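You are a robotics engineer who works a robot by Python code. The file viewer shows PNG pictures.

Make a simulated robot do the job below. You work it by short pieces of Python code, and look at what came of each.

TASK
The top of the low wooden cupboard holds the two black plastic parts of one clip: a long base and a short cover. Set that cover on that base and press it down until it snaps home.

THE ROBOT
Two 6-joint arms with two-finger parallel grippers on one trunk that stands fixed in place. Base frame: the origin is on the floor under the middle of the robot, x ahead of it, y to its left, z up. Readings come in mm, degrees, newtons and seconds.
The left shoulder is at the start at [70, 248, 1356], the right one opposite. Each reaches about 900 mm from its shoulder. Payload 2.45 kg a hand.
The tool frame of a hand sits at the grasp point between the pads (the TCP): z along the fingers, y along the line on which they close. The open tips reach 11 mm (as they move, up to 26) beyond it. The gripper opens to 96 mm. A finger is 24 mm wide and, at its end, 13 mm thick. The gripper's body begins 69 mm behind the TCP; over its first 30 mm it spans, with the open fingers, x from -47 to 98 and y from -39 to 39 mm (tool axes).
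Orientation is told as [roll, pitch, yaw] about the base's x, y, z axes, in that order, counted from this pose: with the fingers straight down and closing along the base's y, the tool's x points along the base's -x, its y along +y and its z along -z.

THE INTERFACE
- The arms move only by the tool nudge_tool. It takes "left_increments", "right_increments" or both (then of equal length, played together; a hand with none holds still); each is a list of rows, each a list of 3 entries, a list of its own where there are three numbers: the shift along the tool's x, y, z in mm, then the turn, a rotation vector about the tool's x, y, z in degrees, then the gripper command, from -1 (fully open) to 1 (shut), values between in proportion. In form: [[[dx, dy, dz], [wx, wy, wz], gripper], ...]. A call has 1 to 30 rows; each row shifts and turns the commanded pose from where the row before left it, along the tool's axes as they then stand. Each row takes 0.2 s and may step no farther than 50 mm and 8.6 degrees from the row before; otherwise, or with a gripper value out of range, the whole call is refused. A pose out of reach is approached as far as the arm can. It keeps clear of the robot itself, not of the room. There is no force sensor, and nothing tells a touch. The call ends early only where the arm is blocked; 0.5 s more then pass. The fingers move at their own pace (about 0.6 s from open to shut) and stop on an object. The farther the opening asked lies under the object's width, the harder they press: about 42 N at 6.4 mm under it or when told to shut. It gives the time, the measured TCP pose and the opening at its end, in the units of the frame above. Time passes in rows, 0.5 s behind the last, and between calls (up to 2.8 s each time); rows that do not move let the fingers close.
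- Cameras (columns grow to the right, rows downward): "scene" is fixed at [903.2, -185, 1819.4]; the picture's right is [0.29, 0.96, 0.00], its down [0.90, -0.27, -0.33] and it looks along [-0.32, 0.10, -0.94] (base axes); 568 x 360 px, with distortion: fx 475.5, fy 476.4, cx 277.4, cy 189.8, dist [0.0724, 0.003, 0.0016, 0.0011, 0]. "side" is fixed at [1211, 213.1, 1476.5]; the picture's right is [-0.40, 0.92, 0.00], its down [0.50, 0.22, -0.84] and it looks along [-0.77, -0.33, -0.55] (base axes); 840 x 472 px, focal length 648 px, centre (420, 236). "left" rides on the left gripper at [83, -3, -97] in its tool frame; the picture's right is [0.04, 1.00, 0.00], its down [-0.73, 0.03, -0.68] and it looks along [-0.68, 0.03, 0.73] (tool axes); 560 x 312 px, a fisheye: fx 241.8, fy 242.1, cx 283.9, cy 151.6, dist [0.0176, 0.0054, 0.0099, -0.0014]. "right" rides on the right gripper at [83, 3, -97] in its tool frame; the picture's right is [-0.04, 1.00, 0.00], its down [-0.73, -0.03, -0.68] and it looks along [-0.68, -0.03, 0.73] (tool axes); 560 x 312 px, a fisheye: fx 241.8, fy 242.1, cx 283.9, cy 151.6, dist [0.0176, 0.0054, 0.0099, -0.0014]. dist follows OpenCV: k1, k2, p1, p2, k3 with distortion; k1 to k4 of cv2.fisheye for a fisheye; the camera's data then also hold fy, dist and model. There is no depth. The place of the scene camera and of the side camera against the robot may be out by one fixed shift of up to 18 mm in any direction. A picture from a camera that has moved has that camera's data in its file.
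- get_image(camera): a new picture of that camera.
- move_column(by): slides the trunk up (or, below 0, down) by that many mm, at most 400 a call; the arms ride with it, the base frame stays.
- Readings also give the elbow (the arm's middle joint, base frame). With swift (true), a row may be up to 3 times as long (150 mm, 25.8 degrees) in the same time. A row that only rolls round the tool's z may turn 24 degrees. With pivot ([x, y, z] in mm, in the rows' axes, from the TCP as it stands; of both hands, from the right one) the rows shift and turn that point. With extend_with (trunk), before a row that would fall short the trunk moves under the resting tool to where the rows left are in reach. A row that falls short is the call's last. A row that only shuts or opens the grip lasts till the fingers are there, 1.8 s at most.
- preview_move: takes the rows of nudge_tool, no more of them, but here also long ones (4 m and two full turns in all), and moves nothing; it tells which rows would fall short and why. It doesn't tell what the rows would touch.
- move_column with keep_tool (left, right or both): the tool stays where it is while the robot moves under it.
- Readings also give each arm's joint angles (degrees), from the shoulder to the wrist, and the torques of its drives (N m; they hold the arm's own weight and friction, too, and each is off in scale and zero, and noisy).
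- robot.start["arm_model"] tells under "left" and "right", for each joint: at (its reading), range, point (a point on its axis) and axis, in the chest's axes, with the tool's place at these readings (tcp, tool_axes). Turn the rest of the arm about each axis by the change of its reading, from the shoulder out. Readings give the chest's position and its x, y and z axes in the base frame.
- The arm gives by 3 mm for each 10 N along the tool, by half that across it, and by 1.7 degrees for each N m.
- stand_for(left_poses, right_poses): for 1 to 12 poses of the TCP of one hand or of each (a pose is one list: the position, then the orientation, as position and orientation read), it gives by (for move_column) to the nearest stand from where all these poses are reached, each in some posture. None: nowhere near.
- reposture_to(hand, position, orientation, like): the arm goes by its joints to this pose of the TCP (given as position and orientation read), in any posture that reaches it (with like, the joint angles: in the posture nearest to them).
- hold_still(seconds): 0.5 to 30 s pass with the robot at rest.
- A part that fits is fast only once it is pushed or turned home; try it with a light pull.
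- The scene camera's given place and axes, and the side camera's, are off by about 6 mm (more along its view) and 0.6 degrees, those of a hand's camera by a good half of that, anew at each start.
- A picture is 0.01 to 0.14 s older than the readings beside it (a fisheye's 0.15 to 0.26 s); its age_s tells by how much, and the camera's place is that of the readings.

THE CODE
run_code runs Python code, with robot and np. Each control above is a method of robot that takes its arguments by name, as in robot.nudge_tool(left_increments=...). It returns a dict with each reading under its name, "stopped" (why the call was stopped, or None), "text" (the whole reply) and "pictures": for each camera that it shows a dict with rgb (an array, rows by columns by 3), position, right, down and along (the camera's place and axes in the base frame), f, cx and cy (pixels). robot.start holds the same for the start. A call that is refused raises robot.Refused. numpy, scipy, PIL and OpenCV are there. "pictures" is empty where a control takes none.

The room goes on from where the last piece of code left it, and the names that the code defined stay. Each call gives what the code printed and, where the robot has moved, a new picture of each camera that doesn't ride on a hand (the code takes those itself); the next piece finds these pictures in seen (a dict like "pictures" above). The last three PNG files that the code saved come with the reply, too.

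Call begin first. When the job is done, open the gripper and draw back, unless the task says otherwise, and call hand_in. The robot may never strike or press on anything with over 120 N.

Request:
begin()

```text
The code runs in /workdir/runs/start0.
time_s: 0.0
left_position: [678.3, 248.0, 1130.9]
left_orientation: [0.0, 0.0, 0.0]
left_grip_width: 96.0
left_joint angles: [119.1, 0.1, 0.0, 68.0, 0.1, -51.0, -0.2]
left_joint torques: [23.81, -1.54, 1.31, -5.35, -0.06, -0.09, -0.28]
left_elbow: [415.0, 251.9, 1512.3]
right_position: [355.3, -494.6, 1000.8]
right_orientation: [0.1, 0.0, 0.0]
right_grip_width: 96.0
right_joint angles: [147.3, 83.0, 0.0, 120.1, -102.5, -58.7, 35.7]
right_joint torques: [9.55, -19.55, 0.06, 0.84, 0.13, 0.11, 0.11]
right_elbow: [124.2, -621.3, 1375.5]
trunk travel left (down, up): [-840.0, 0.0]
chest position: [4.3, -2.3, 1355.3]
chest axes: [[1.0, 0.0004, -0.0036], [-0.0004, 1.0, 0.0016], [0.0036, -0.0016, 1.0]]
at 0 s; pictures: scene, side
```

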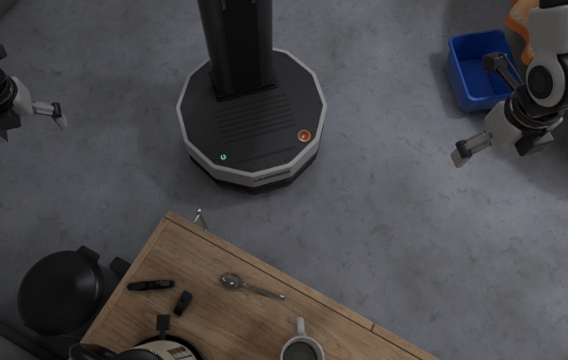

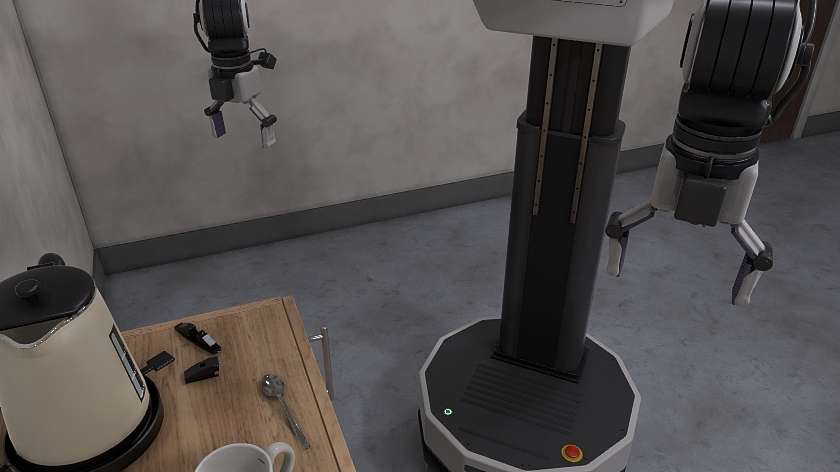

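```python
from PIL import Image
import cv2, json
print(robot.start.keys())
for k,v in robot.start.items():
    if k not in('pictures','text'): print(k,v)
P=robot.start['pictures']
for c,p in P.items():
    print(c,{k:v for k,v in p.items() if k!='rgb'})
def crop(p,box,s,name):
    im=Image.fromarray(p['rgb'] if isinstance(p,dict) else p).crop(box)
    im=im.resize((int(im.width*s),int(im.height*s)),Image.BICUBIC); im.save(name)
crop(P['scene'],(100,250,240,360),7,'a.png')
crop(P['side'],(120,290,300,410),6,'b.png')
```

```text
dict_keys(['stopped', 'text', 'time_s', 'left_position', 'left_orientation', 'left_grip_width', 'left_joint angles', 'left_joint torques', 'left_elbow', 'right_position', 'right_orientation', 'right_grip_width', 'right_joint angles', 'right_joint torques', 'right_elbow', 'trunk travel left (down, up)', 'chest position', 'chest axes', 'pictures', 'arm_model'])
stopped None
time_s 0.0
left_position [678.3, 248.0, 1130.9]
left_orientation [0.0, 0.0, 0.0]
left_grip_width 96.0
left_joint angles [119.1, 0.1, 0.0, 68.0, 0.1, -51.0, -0.2]
left_joint torques [23.81, -1.54, 1.31, -5.35, -0.06, -0.09, -0.28]
left_elbow [415.0, 251.9, 1512.3]
right_position [355.3, -494.6, 1000.8]
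right_orientation [0.1, 0.0, 0.0]
right_grip_width 96.0
right_joint angles [147.3, 83.0, 0.0, 120.1, -102.5, -58.7, 35.7]
right_joint torques [9.55, -19.55, 0.06, 0.84, 0.13, 0.11, 0.11]
right_elbow [124.2, -621.3, 1375.5]
trunk travel left (down, up) [-840.0, 0.0]
chest position [4.3, -2.3, 1355.3]
chest axes [[1.0, 0.0004, -0.0036], [-0.0004, 1.0, 0.0016], [0.0036, -0.0016, 1.0]]
arm_model {'left': {'at': [119.12, 0.1, 0.0, 67.95, 0.11, -50.99, -0.21], 'range': [[-66.0, 170.0], [-23.0, 147.0], [0.0, 0.0], [2.0, 144.0], [-164.0, 164.0], [-115.0, 115.0], [-172.0, 172.0]], 'point': [[65.1, 178.1, 0.2], [65.1, 250.4, 0.1], [163.4, 250.6, 55.3], [407.9, 251.2, 157.1], [505.1, 251.3, 119.1], [670.4, 251.2, -13.0], [670.8, 251.0, -68.0]], 'axis': [[0.0, -1.0, 0.0016], [-0.4897, 0.0014, 0.8719], [0.0, 0.0, 0.0], [-0.0014, 1.0, -0.0024], [-0.7812, 0.0004, 0.6243], [0.0027, -1.0, 0.004], [-0.0066, 0.0039, 1.0]], 'slides': [False, False, False, False, False, False, False], 'tcp': [671.8, 250.4, -219.6], 'tool_axes': [[-1.0, 0.0009, -0.0066], [0.001, 1.0, -0.0039], [0.0066, -0.0039, -1.0]]}, 'right': {'at': [147.29, 82.98, 0.0, 120.15, -102.45, -58.65, 35.71], 'range': [[-66.0, 170.0], [-23.0, 147.0], [0.0, 0.0], [2.0, 144.0], [-164.0, 164.0], [-115.0, 115.0], [-172.0, 172.0]], 'point': [[65.1, -173.8, 0.8], [65.1, -246.1, 0.9], [72.5, -358.0, 12.7], [115.9, -619.0, 23.5], [200.2, -596.1, -33.5], [347.5, -490.8, -143.0], [347.8, -490.9, -198.0]], 'axis': [[0.0, -1.0, 0.0016], [0.8434, -0.0009, -0.5373], [0.0, 0.0, 0.0], [0.5333, 0.1235, 0.8369], [0.6963, 0.4977, -0.5172], [0.5841, -0.8117, 0.0053], [0.006, -0.0022, -1.0]], 'slides': [False, False, False, False, False, False, False], 'tcp': [348.8, -491.2, -349.6], 'tool_axes': [[-1.0, -0.0006, -0.006], [-0.0005, 1.0, -0.0022], [0.006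, -0.0022, -1.0]]}}
scene {'position': array([ 903.2, -185. , 1819.4]), 'right': array([0.2899, 0.9571, 0.    ]), 'down': array([ 0.9024, -0.2733, -0.333 ]), 'along': array([-0.3187,  0.0965, -0.9429]), 'f': 475.5, 'cx': 277.4, 'cy': 189.8, 'fy': 476.4, 'dist': array([0.0724, 0.003 , 0.0016, 0.0011, 0.    ]), 'model': 'radial', 'age_s': 0.073}
right {'position': array([ 274.6, -492.1, 1098.8]), 'right': array([3.950e-02, 9.992e-01, 3.000e-04]), 'down': array([ 0.7335, -0.0292,  0.6791]), 'along': array([ 0.6785, -0.0265, -0.7341]), 'f': 241.8, 'cx': 283.9, 'cy': 151.6, 'fy': 242.1, 'dist': array([ 0.0176,  0.0054,  0.0099, -0.0014]), 'model': 'fisheye', 'age_s': 0.221}
left {'position': array([ 595.7,  244.3, 1229.4]), 'right': array([-3.940e-02,  9.992e-01, -9.000e-04]), 'down': array([0.7341, 0.0295, 0.6784]), 'along': array([ 0.6779,  0.0262, -0.7347]), 'f': 241.8, 'cx': 283.9, 'cy': 151.6, 'fy': 242.1, 'dist': array([ 0.0176,  0.0054,  0.0099, -0.0014]), 'model': 'fisheye', 'age_s': 0.154}
side {'position': array([1211. ,  213.1, 1476.5]), 'right': array([-0.397 ,  0.9178,  0.    ]), 'down': array([ 0.5035,  0.2178, -0.8361]), 'along': array([-0.7673, -0.332 , -0.5486]), 'f': 648.4, 'cx': 420.0, 'cy': 236.0, 'age_s': 0.087}
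at 0 s; pictures: a.png, b.png
```

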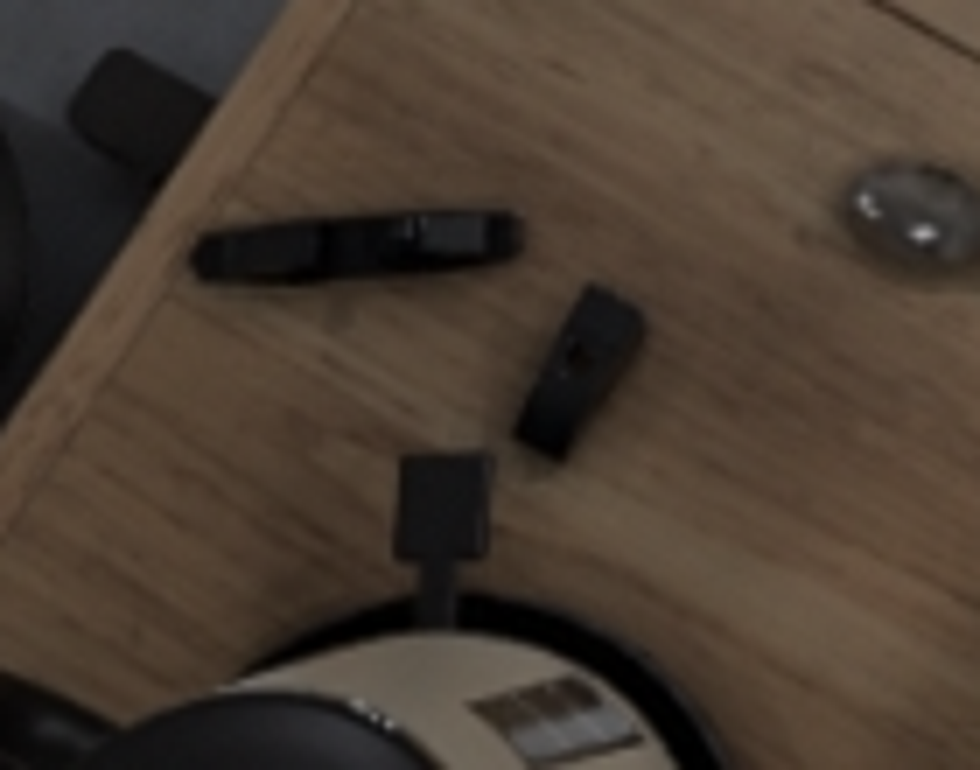

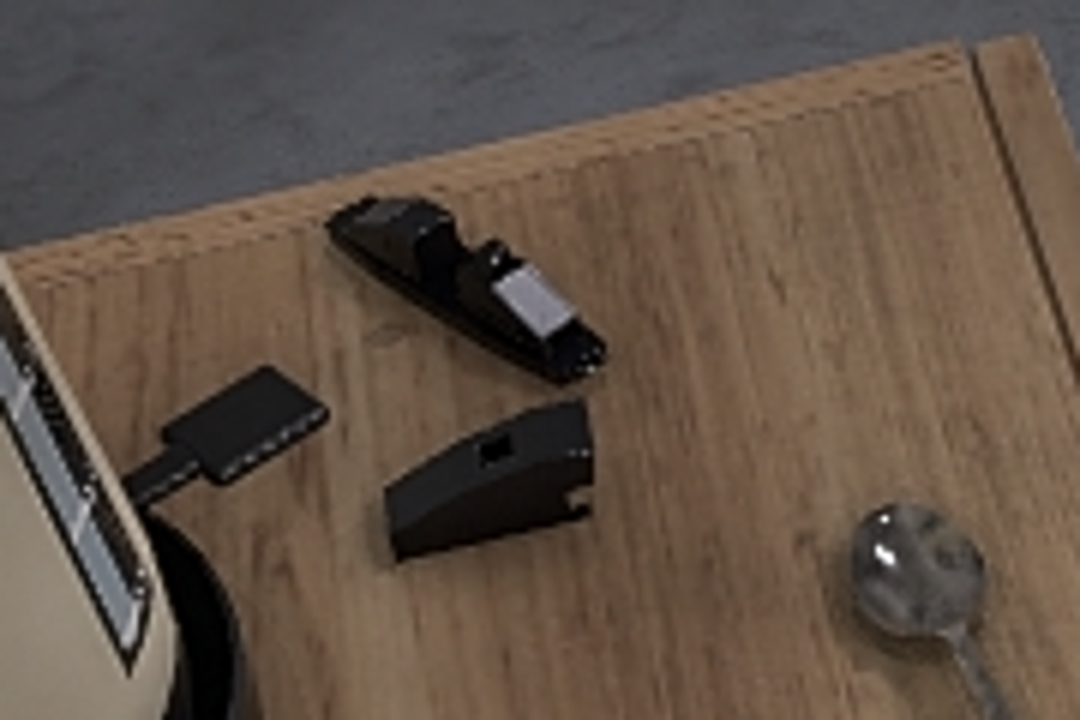

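```python
from scipy.spatial.transform import Rotation as Rot
np.set_printoptions(precision=2,suppress=True)
def Kof(p): return np.array([[p['f'],0,p['cx']],[0,p.get('fy',p['f']),p['cy']],[0,0,1.]])
def Rof(p): return np.stack([p['right'],p['down'],p['along']],1)
def ray(p,u,v):
    pt=np.array([[[u,v]]],float)
    m=p.get('model')
    if m=='fisheye':
        x=(u-p['cx'])/p['f']; y=(v-p['cy'])/p['fy']; td=np.hypot(x,y); t=td; k=p['dist']
        for i in range(20):
            t=td/(1+k[0]*t**2+k[1]*t**4+k[2]*t**6+k[3]*t**8)
        d=np.array([x/max(td,1e-9)*np.sin(t),y/max(td,1e-9)*np.sin(t),np.cos(t)])
    elif m=='radial':
        x,y=cv2.undistortPoints(pt,Kof(p),np.array(p['dist'],float))[0,0]; d=np.array([x,y,1])
    else:
        d=np.array([(u-p['cx'])/p['f'],(v-p['cy'])/p['f'],1])
    d=Rof(p)@d
    return np.array(p['position'],float),d/np.linalg.norm(d)
def proj(p,X):
    X=np.atleast_2d(np.array(X,float)); c=(X-p['position'])@Rof(p); m=p.get('model')
    if m=='fisheye':
        r=np.hypot(c[:,0],c[:,1]); t=np.arctan2(r,c[:,2]); k=p['dist']
        td=t*(1+k[0]*t**2+k[1]*t**4+k[2]*t**6+k[3]*t**8)
        return np.stack([p['cx']+p['f']*td*c[:,0]/np.maximum(r,1e-9),p['cy']+p['fy']*td*c[:,1]/np.maximum(r,1e-9)],1)
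    if m=='radial':
        return cv2.projectPoints(c,np.zeros(3),np.zeros(3),Kof(p),np.array(p['dist'],float))[0][:,0]
    return np.stack([p['cx']+p['f']*c[:,0]/c[:,2],p['cy']+p['f']*c[:,1]/c[:,2]],1)
def tri(obs):
    A=np.zeros((3,3));b=np.zeros(3);rs=[]
    for p,u,v in obs:
        o,d=ray(p,u,v);M=np.eye(3)-np.outer(d,d);A+=M;b+=M@o;rs.append((o,M))
    X=np.linalg.solve(A,b)
    return X,np.array([np.linalg.norm(M@(X-o)) for o,M in rs])
def onz(p,u,v,z):
    o,d=ray(p,u,v);return o+d*(z-o[2])/d[2]
S,D=P['scene'],P['side']
def a2(x,y): return (100+x/7-.5,250+y/7-.5)
def b2(x,y): return (120+x/6-.5,290+y/6-.5)
for n,a,b in [('corner',(168,211),(292,295)),('hole',a2(577,352),b2(495,450)),('baseL',a2(192,260),b2(335,215)),('baseR',a2(522,232),b2(590,370)),('switch',a2(445,505),b2(247,420)),('spoon',a2(915,215),b2(918,570)),('pad',a2(452,232),b2(535,298)),('mughandle',(300,319),(287,447))]:
    print(n,*tri([(S,*a),(D,*b)]))
for n,uv in [('kettle knob',(27,286)),]:
    for z in (950,1000,1050): print(n,onz(D,*uv,z))
Image.fromarray(P['right']['rgb']).save('r.png');Image.fromarray(P['left']['rgb']).save('l.png')
```

```text
corner [ 531.18 -320.77  808.02] [9.98 9.98]
hole [ 732.67 -332.91  829.11] [7.28 7.28]
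baseL [ 670.69 -437.31  815.28] [7.33 7.33]
baseR [ 690.8  -342.58  814.05] [8.07 8.07]
switch [ 765.02 -372.74  851.75] [8.44 8.44]
spoon [ 720.58 -228.03  820.39] [9.5 9.5]
pad [ 687.28 -359.48  828.3 ] [8.57 8.57]
mughandle [ 840.58 -117.29  883.32] [8.81 8.81]
kettle knob [ 792.04 -535.32  950.  ]
kettle knob [ 831.83 -464.25 1000.  ]
kettle knob [ 871.62 -393.17 1050.  ]
at 0 s; pictures: r.png, l.png
```

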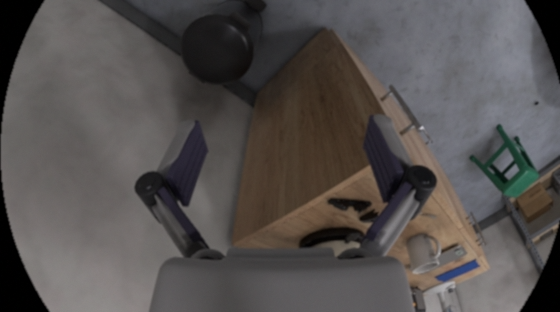

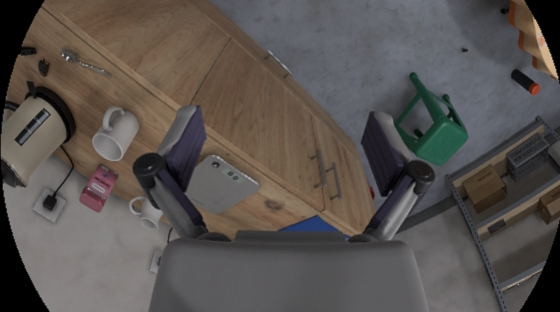

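```python
R0=np.diag([-1.,1,-1])
def Rm(o): return Rot.from_euler('xyz',o,degrees=True).as_matrix()@R0
def Om(R): return Rot.from_matrix(R@R0.T).as_euler('xyz',degrees=True)
st=robot.start
G={'left':-1.,'right':-1.}
def pose(h='right'): return np.array(st[h+'_position'],float),Rm(st[h+'_orientation'])
def rows_to(p0,Ra,p1,Rb,g,step=25,ang=6):
    rv=Rot.from_matrix(Ra.T@Rb).as_rotvec()
    n=int(max(1,np.ceil(np.linalg.norm(p1-p0)/step),np.ceil(np.degrees(np.linalg.norm(rv))/ang)))
    rows=[];R=Ra.copy()
    for i in range(n):
        rows.append([(R.T@(p1-p0)/n).tolist(),np.degrees(rv/n).tolist(),float(g)])
        R=R@Rot.from_rotvec(rv/n).as_matrix()
    return rows
def rep(h='right'):
    print(h,'t',st['time_s'],st[h+'_position'],st[h+'_orientation'],'w',st[h+'_grip_width'],'stopped',st['stopped'])
def nudge(rows,h='right',**kw):
    global st
    for i in range(0,len(rows),30):
        st=robot.nudge_tool(**{h+'_increments':rows[i:i+30]},**kw)
        if st['stopped']: print(st['text']);break
    return st
def goto(p,o,h='right',g=None,step=25,ang=6,prev=False):
    if g is not None: G[h]=g
    p0,Ra=pose(h); Rb=Rm(o) if np.ndim(o)==1 else o
    rows=rows_to(p0,Ra,np.array(p,float),Rb,G[h],step,ang)
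    if prev:
        print(robot.preview_move(**{h+'_increments':rows})['text']);return
    nudge(rows,h);rep(h)
shots={}
def snap(name,c='right'):
    r=robot.get_image(camera=c);p=r['pictures'][c];p['tcp']=pose(c) if c in G else None;shots[name]=p;return p
def view(p,box=None,s=2,name='v.png',gamma=1.0,rot=False):
    a=p['rgb'] if isinstance(p,dict) else p
    a=(255*(a/255.)**gamma).astype(np.uint8)
    im=Image.fromarray(a)
    if box: im=im.crop(box)
    im=im.resize((int(im.width*s),int(im.height*s)),Image.BICUBIC)
    if rot: im=im.rotate(180)
    im.save(name)
goto([590,-390,960],[0,0,0],prev=True)
goto([590,-390,960],[0,0,0])
print(st['text'])
p=snap('r1');view(p,s=2.5,gamma=.7)
```

```text
every row is in reach
right t 3.4 [586.7, -389.8, 963.7] [-0.1, 0.0, 0.1] w 96.0 stopped None
time_s: 3.4
left_position: [678.5, 248.4, 1130.7]
left_orientation: [0.0, 0.1, 0.0]
left_grip_width: 96.0
left_joint angles: [119.4, 0.0, 0.0, 68.5, 0.1, -50.8, -0.1]
left_joint torques: [23.98, -1.02, 1.24, -5.44, -0.06, -0.03, -0.35]
left_elbow: [412.3, 245.8, 1516.0]
right_position: [586.7, -389.8, 963.7]
right_orientation: [-0.1, 0.0, 0.1]
right_grip_width: 96.0
right_joint angles: [108.6, 18.1, 0.0, 82.0, -13.3, -26.0, -5.2]
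right_joint torques: [26.41, -2.75, 0.67, -5.29, -0.02, 0.12, 0.15]
right_elbow: [418.9, -363.4, 1438.4]
right joints allow a turn about the tool's z of: [180.0, -160.0]
trunk travel left (down, up): [-840.0, 0.0]
chest position: [7.5, 0.0, 1355.1]
chest axes: [[1.0, 0.0001, -0.005], [-0.0001, 1.0, 0.0006], [0.005, -0.0006, 1.0]]
at 3 s; pictures: scene, side, v.png
```

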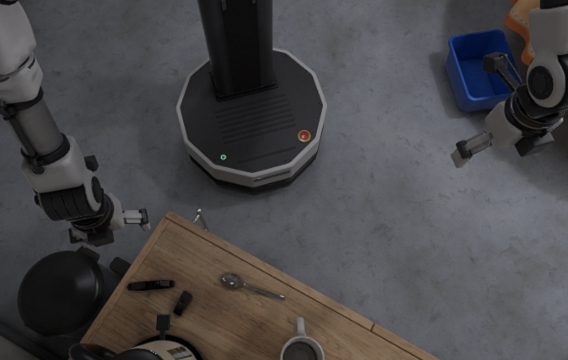

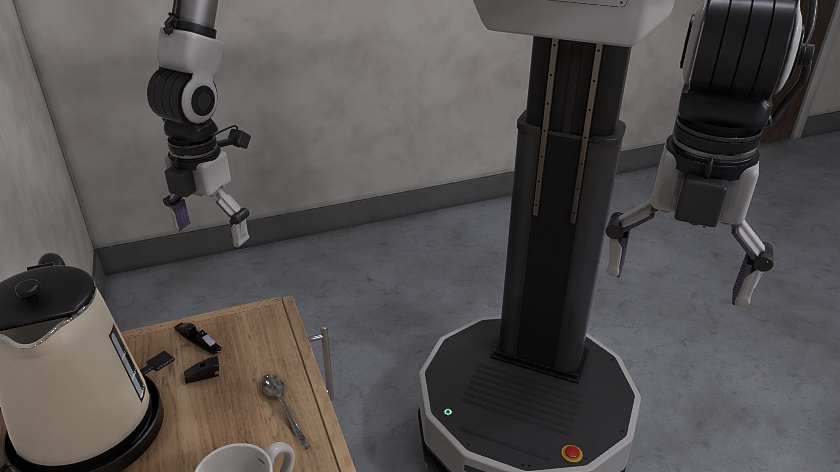

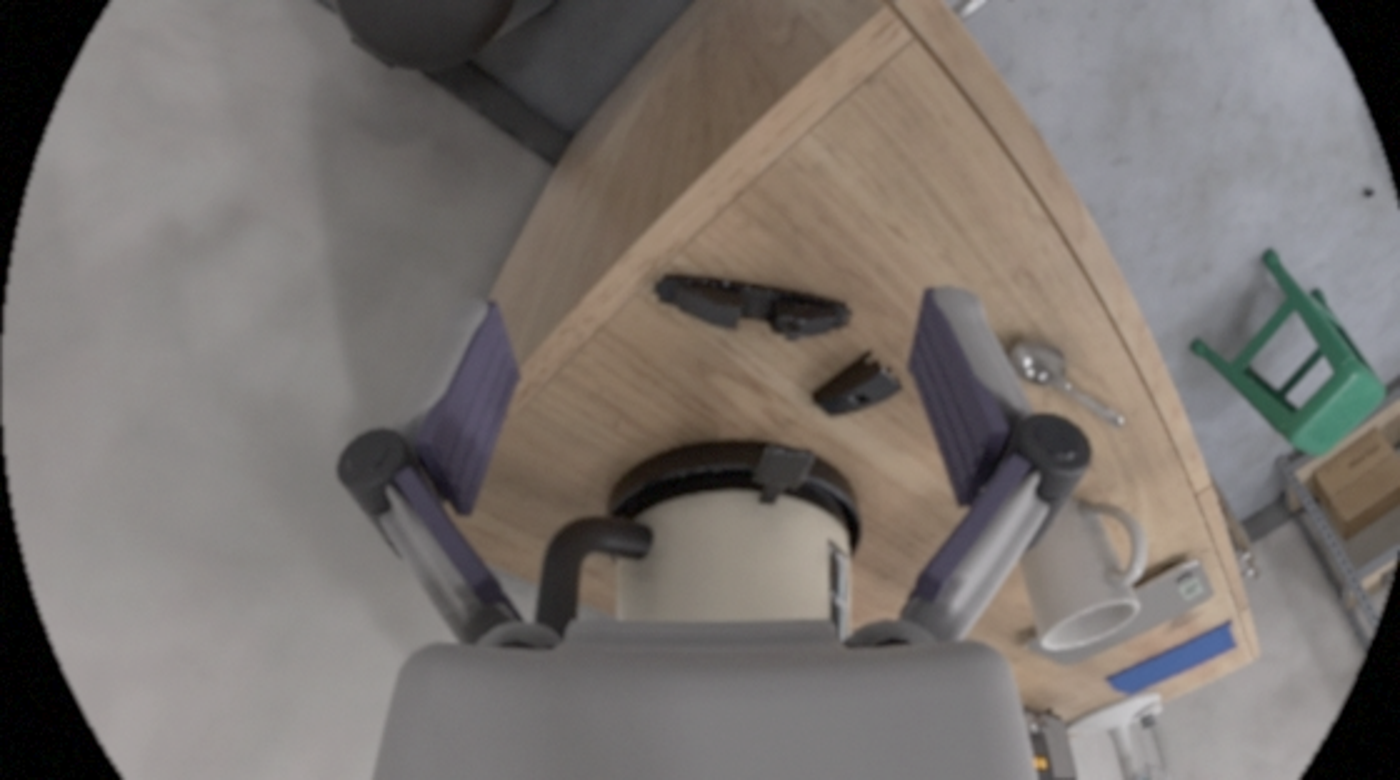

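```python
st=robot.hold_still(seconds=1);rep()
goto([640,-385,885],[0,0,0])
st=robot.hold_still(seconds=0.7);rep()
p=snap('r2');view(p,s=2.5,gamma=.7)
view(p,(220,70,400,200),s=7,name='w.png',gamma=.55,rot=True)
```

```text
right t 4.4 [586.9, -390.0, 963.9] [-0.2, -0.1, 0.1] w 96.0 stopped None
right t 5.8 [640.8, -385.7, 884.0] [-0.2, 0.0, 0.2] w 96.0 stopped None
right t 6.5 [640.9, -386.0, 884.1] [-0.2, -0.1, 0.1] w 96.0 stopped None
at 7 s; pictures: scene, side, v.png, w.png
```

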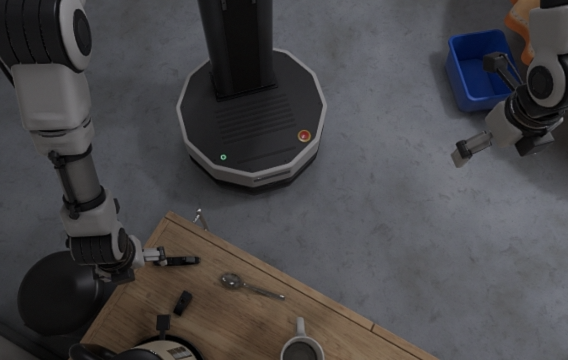

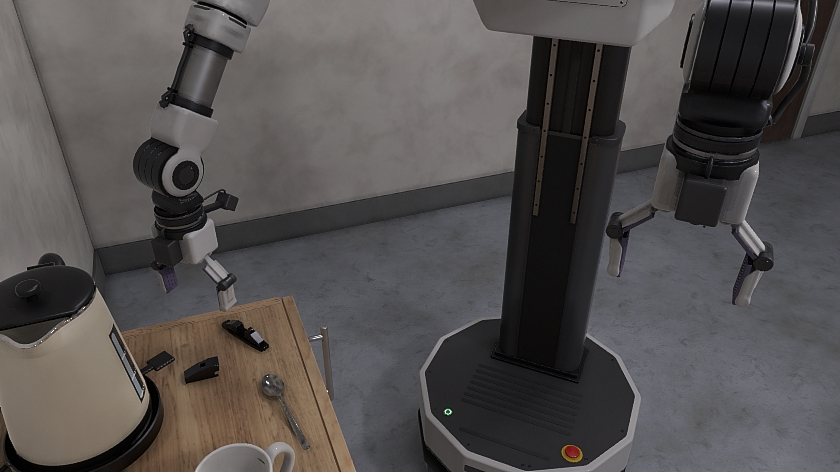

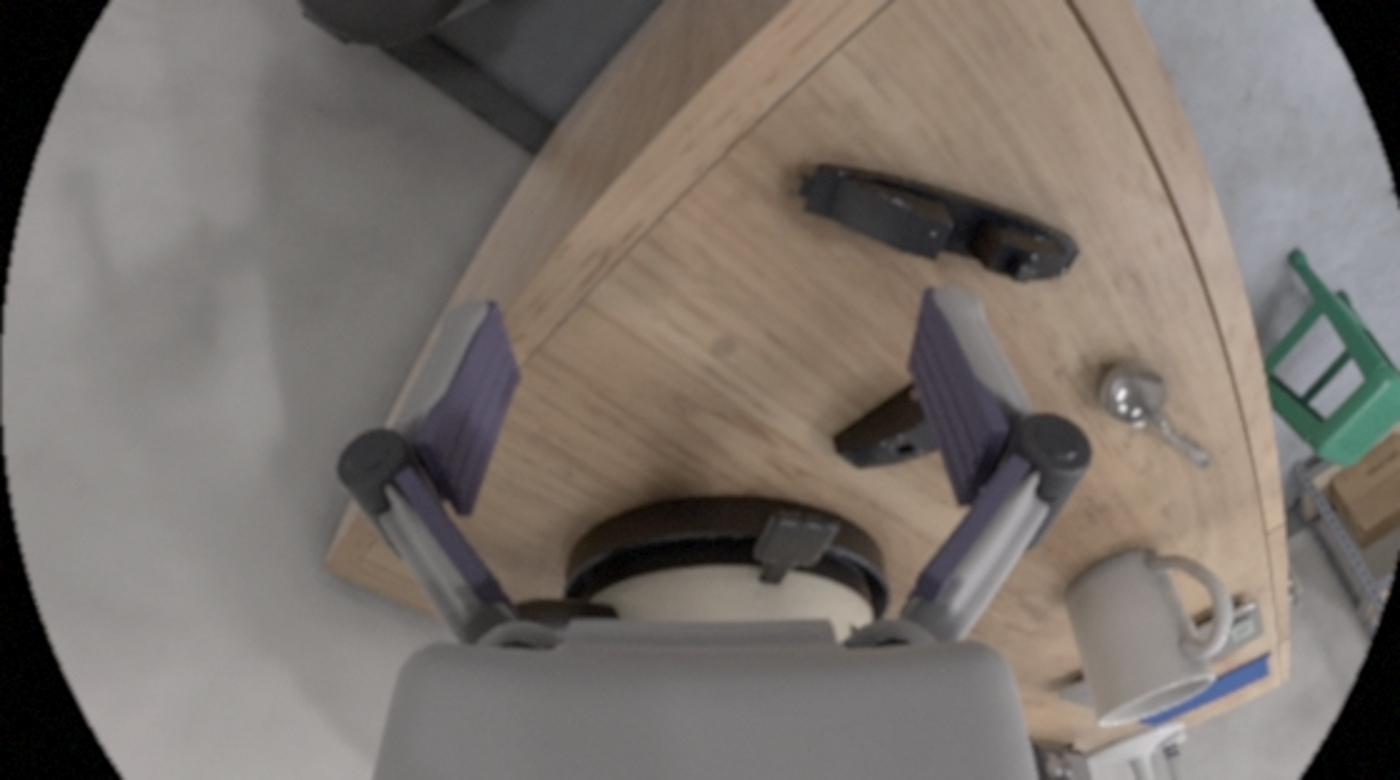

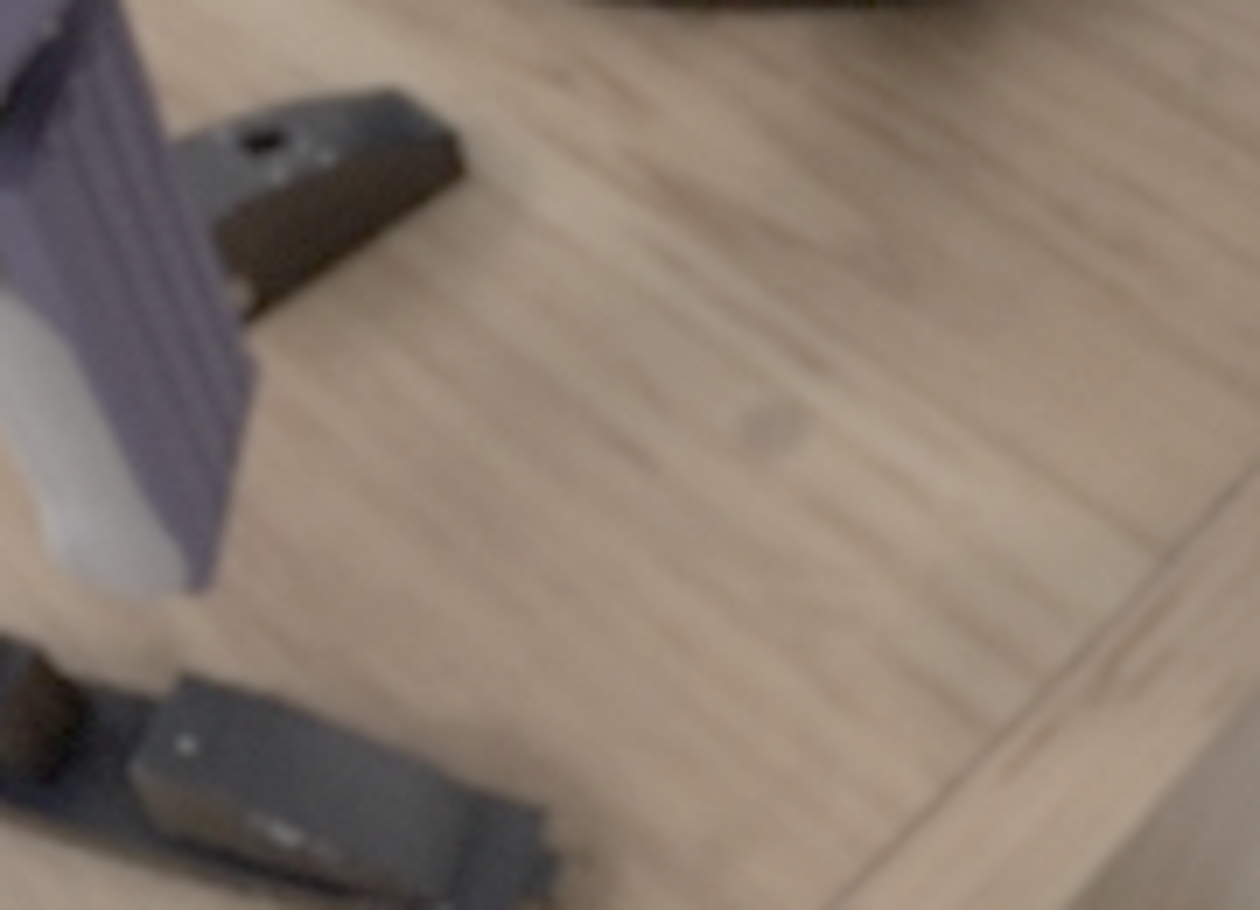

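```python
r1,r2=shots['r1'],shots['r2']
f=lambda x,y,s=2.5:(x/s-.5+.5/s,y/s-.5+.5/s)
for n,a,b in [('cover tip',(815,398),(836,443)),('hole',(858,400),(902,447)),('spoon',(1037,362),(1132,396)),('switch',(783,468),(797,540))]:
    print(n,*tri([(r1,*f(*a)),(r2,*f(*b))]))
st=robot.hold_still(seconds=2);rep()
s2=snap('s2','scene');d2=snap('d2','side');r3=snap('r3')
crop(d2,(120,250,320,410),6,'b.png')
view(r3,(300,50,460,130),s=8,name='w.png',gamma=.55,rot=True)
```

```text
cover tip [ 749.3  -337.21  816.31] [0.76 0.76]
hole [ 734.47 -315.83  833.24] [0.24 0.24]
spoon [ 719.12 -208.28  824.54] [0.94 0.94]
switch [ 766.86 -356.86  852.43] [0.36 0.36]
right t 8.5 [641.0, -386.0, 884.0] [-0.2, 0.0, 0.1] w 96.0 stopped None
at 9 s; pictures: scene, side, b.png, w.png
```

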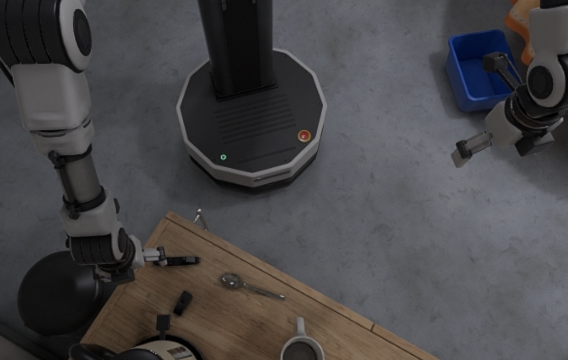

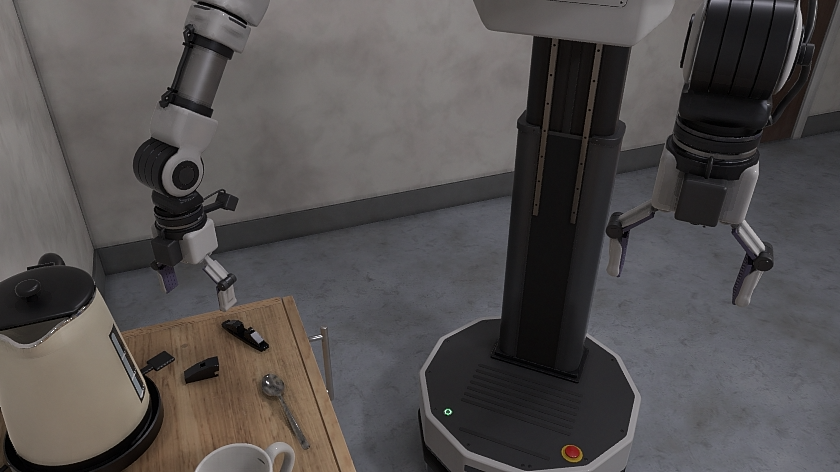

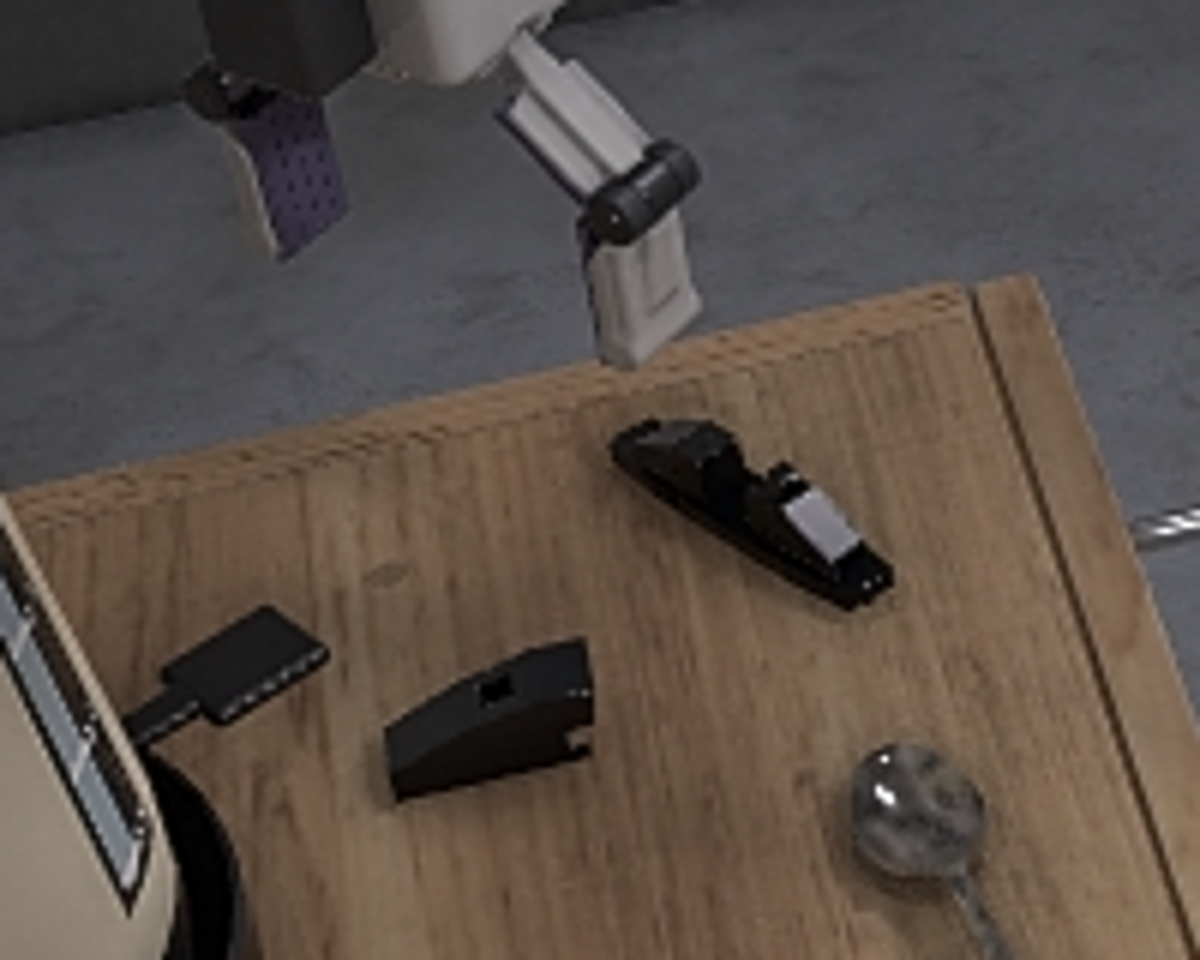

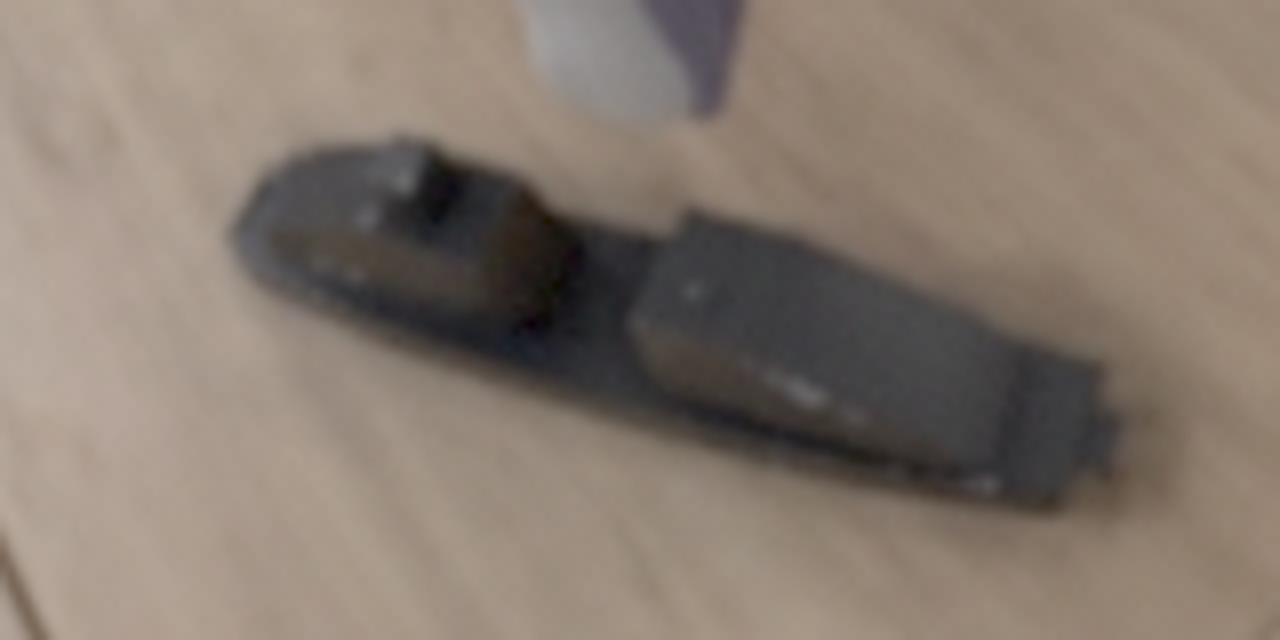

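```python
def settle(t=0.6):
    global st
    st=robot.hold_still(seconds=t)
def look(name,p,o,c='right',**kw):
    goto(p,o,h=c,**kw);settle();return snap(name,c)
def around(p,X,w=70,h=50,s=8,gamma=.55,rot=True):
    u,v=proj(p,X)[0];u=int(round(u));v=int(round(v))
    a=(255*(p['rgb']/255.)**gamma).astype(np.uint8)
    im=Image.fromarray(a).crop((u-w,v-h,u+w,v+h)).resize((2*w*s,2*h*s),Image.BICUBIC)
    return im.rotate(180) if rot else im
def sheet(ims,name,cols=2):
    W=max(i.width for i in ims);H=max(i.height for i in ims);rows=(len(ims)+cols-1)//cols
    o=Image.new('RGB',(W*cols,H*rows))
    for k,i in enumerate(ims):o.paste(i,(W*(k%cols),H*(k//cols)))
    o.save(name)
look('r4',[655,-315,880],[0,0,0])
look('r5',[690,-300,880],[0,0,-38])
view(shots['r4'],s=2.5,gamma=.7,name='a.png');view(shots['r5'],s=2.5,gamma=.7,name='b.png')
```

```text
right t 9.8 [653.8, -314.4, 880.9] [0.3, 0.0, 0.0] w 96.0 stopped None
right t 13.1 [691.5, -299.6, 879.8] [0.0, 0.2, -38.1] w 96.0 stopped None
at 14 s; pictures: scene, side, a.png, b.png
```

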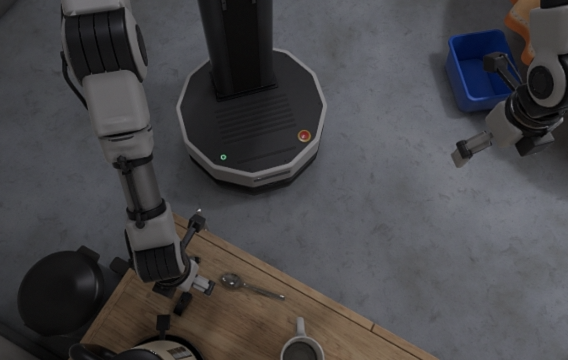

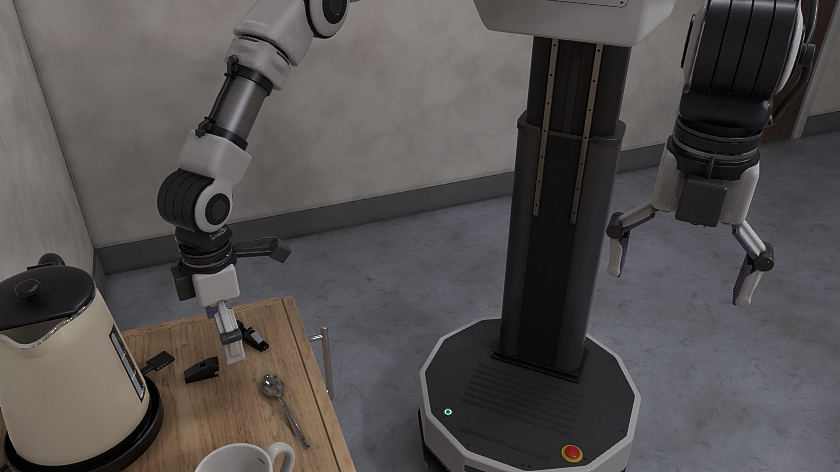

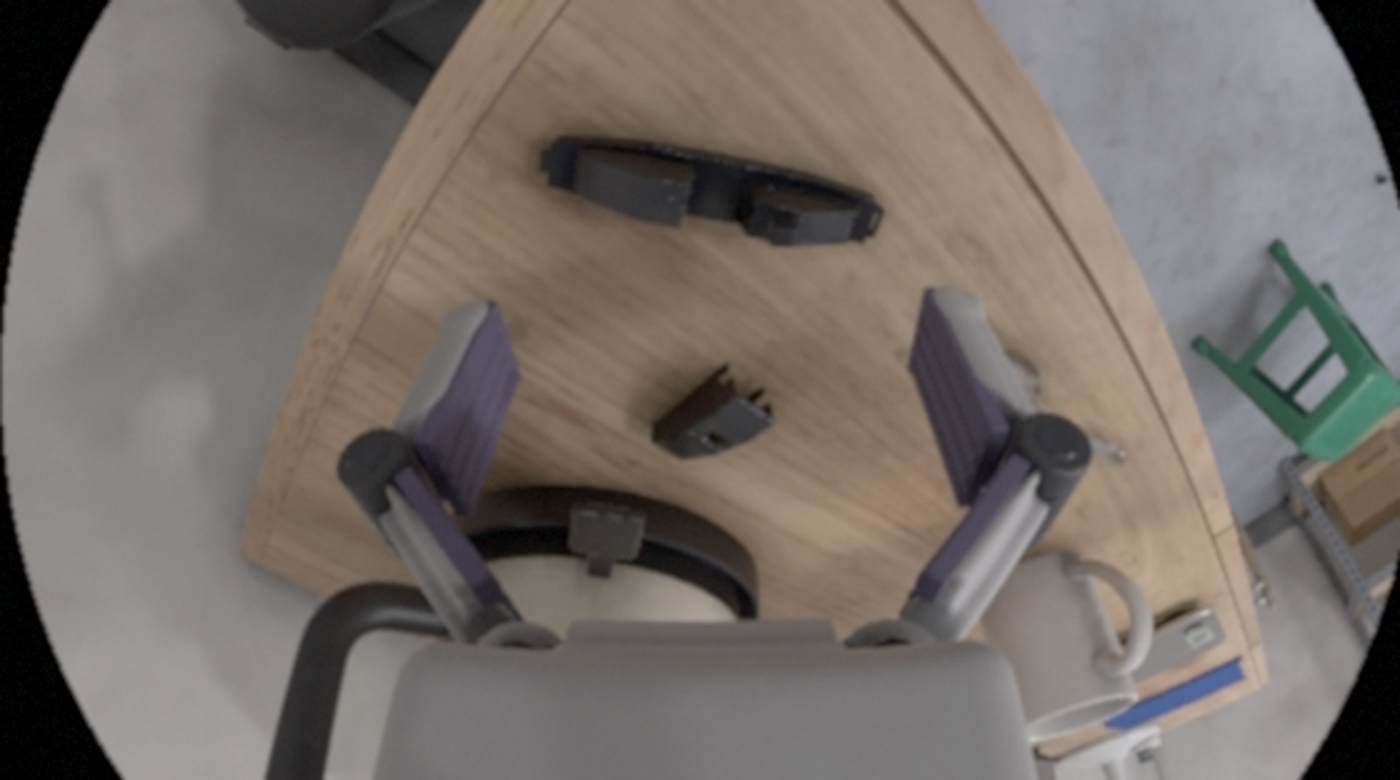

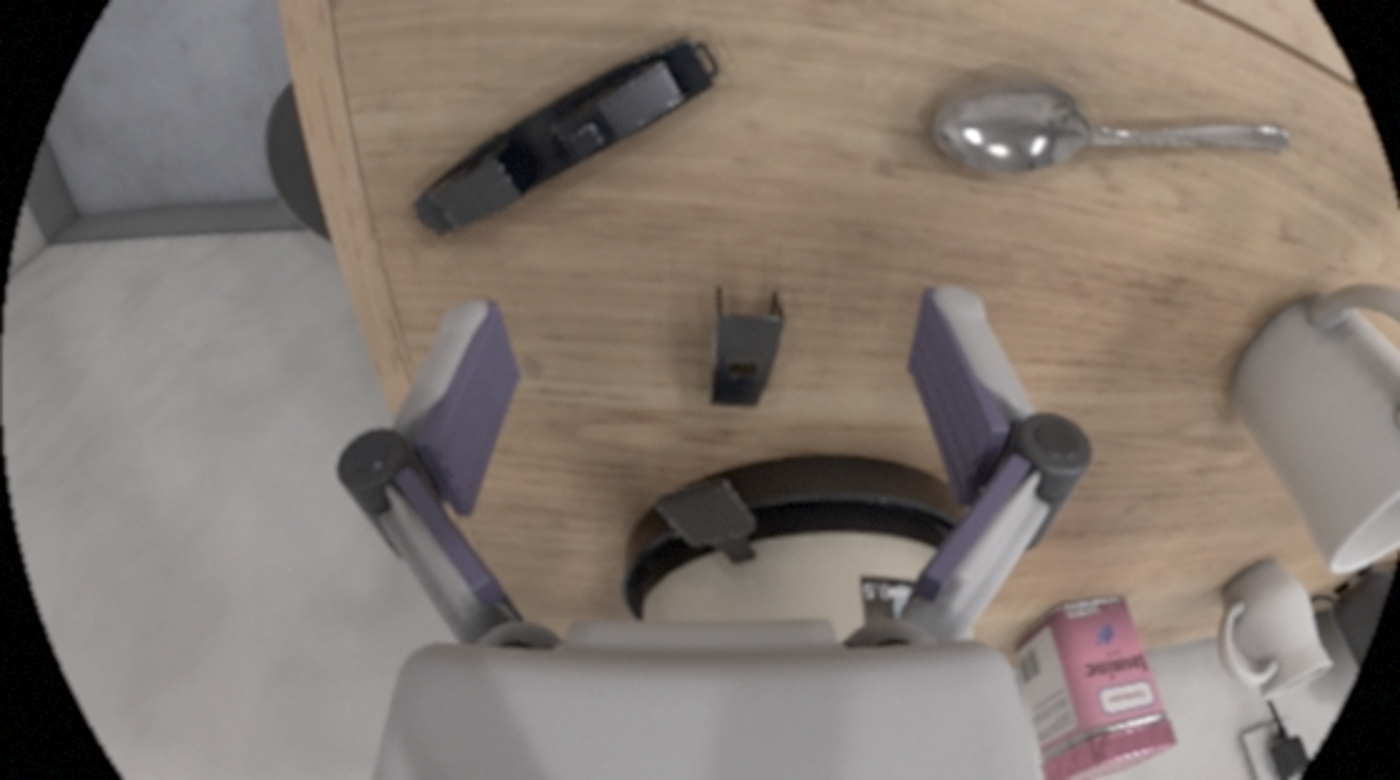

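```python
B0=[645,-315,822];C0=[730,-315,825]
sheet([around(shots['r4'],B0,80,40),around(shots['r5'],B0,80,50)],'a.png',1)
look('r6',[712,-303,862],[0,0,-40])
sheet([around(shots[k],C0,40,40,9) for k in ('r1','r4','r5','r6')],'b.png',2)
```

```text
right t 14.7 [704.3, -301.8, 868.4] [0.0, -0.1, -39.3] w 96.0 stopped None
at 15 s; pictures: scene, side, a.png, b.png
```

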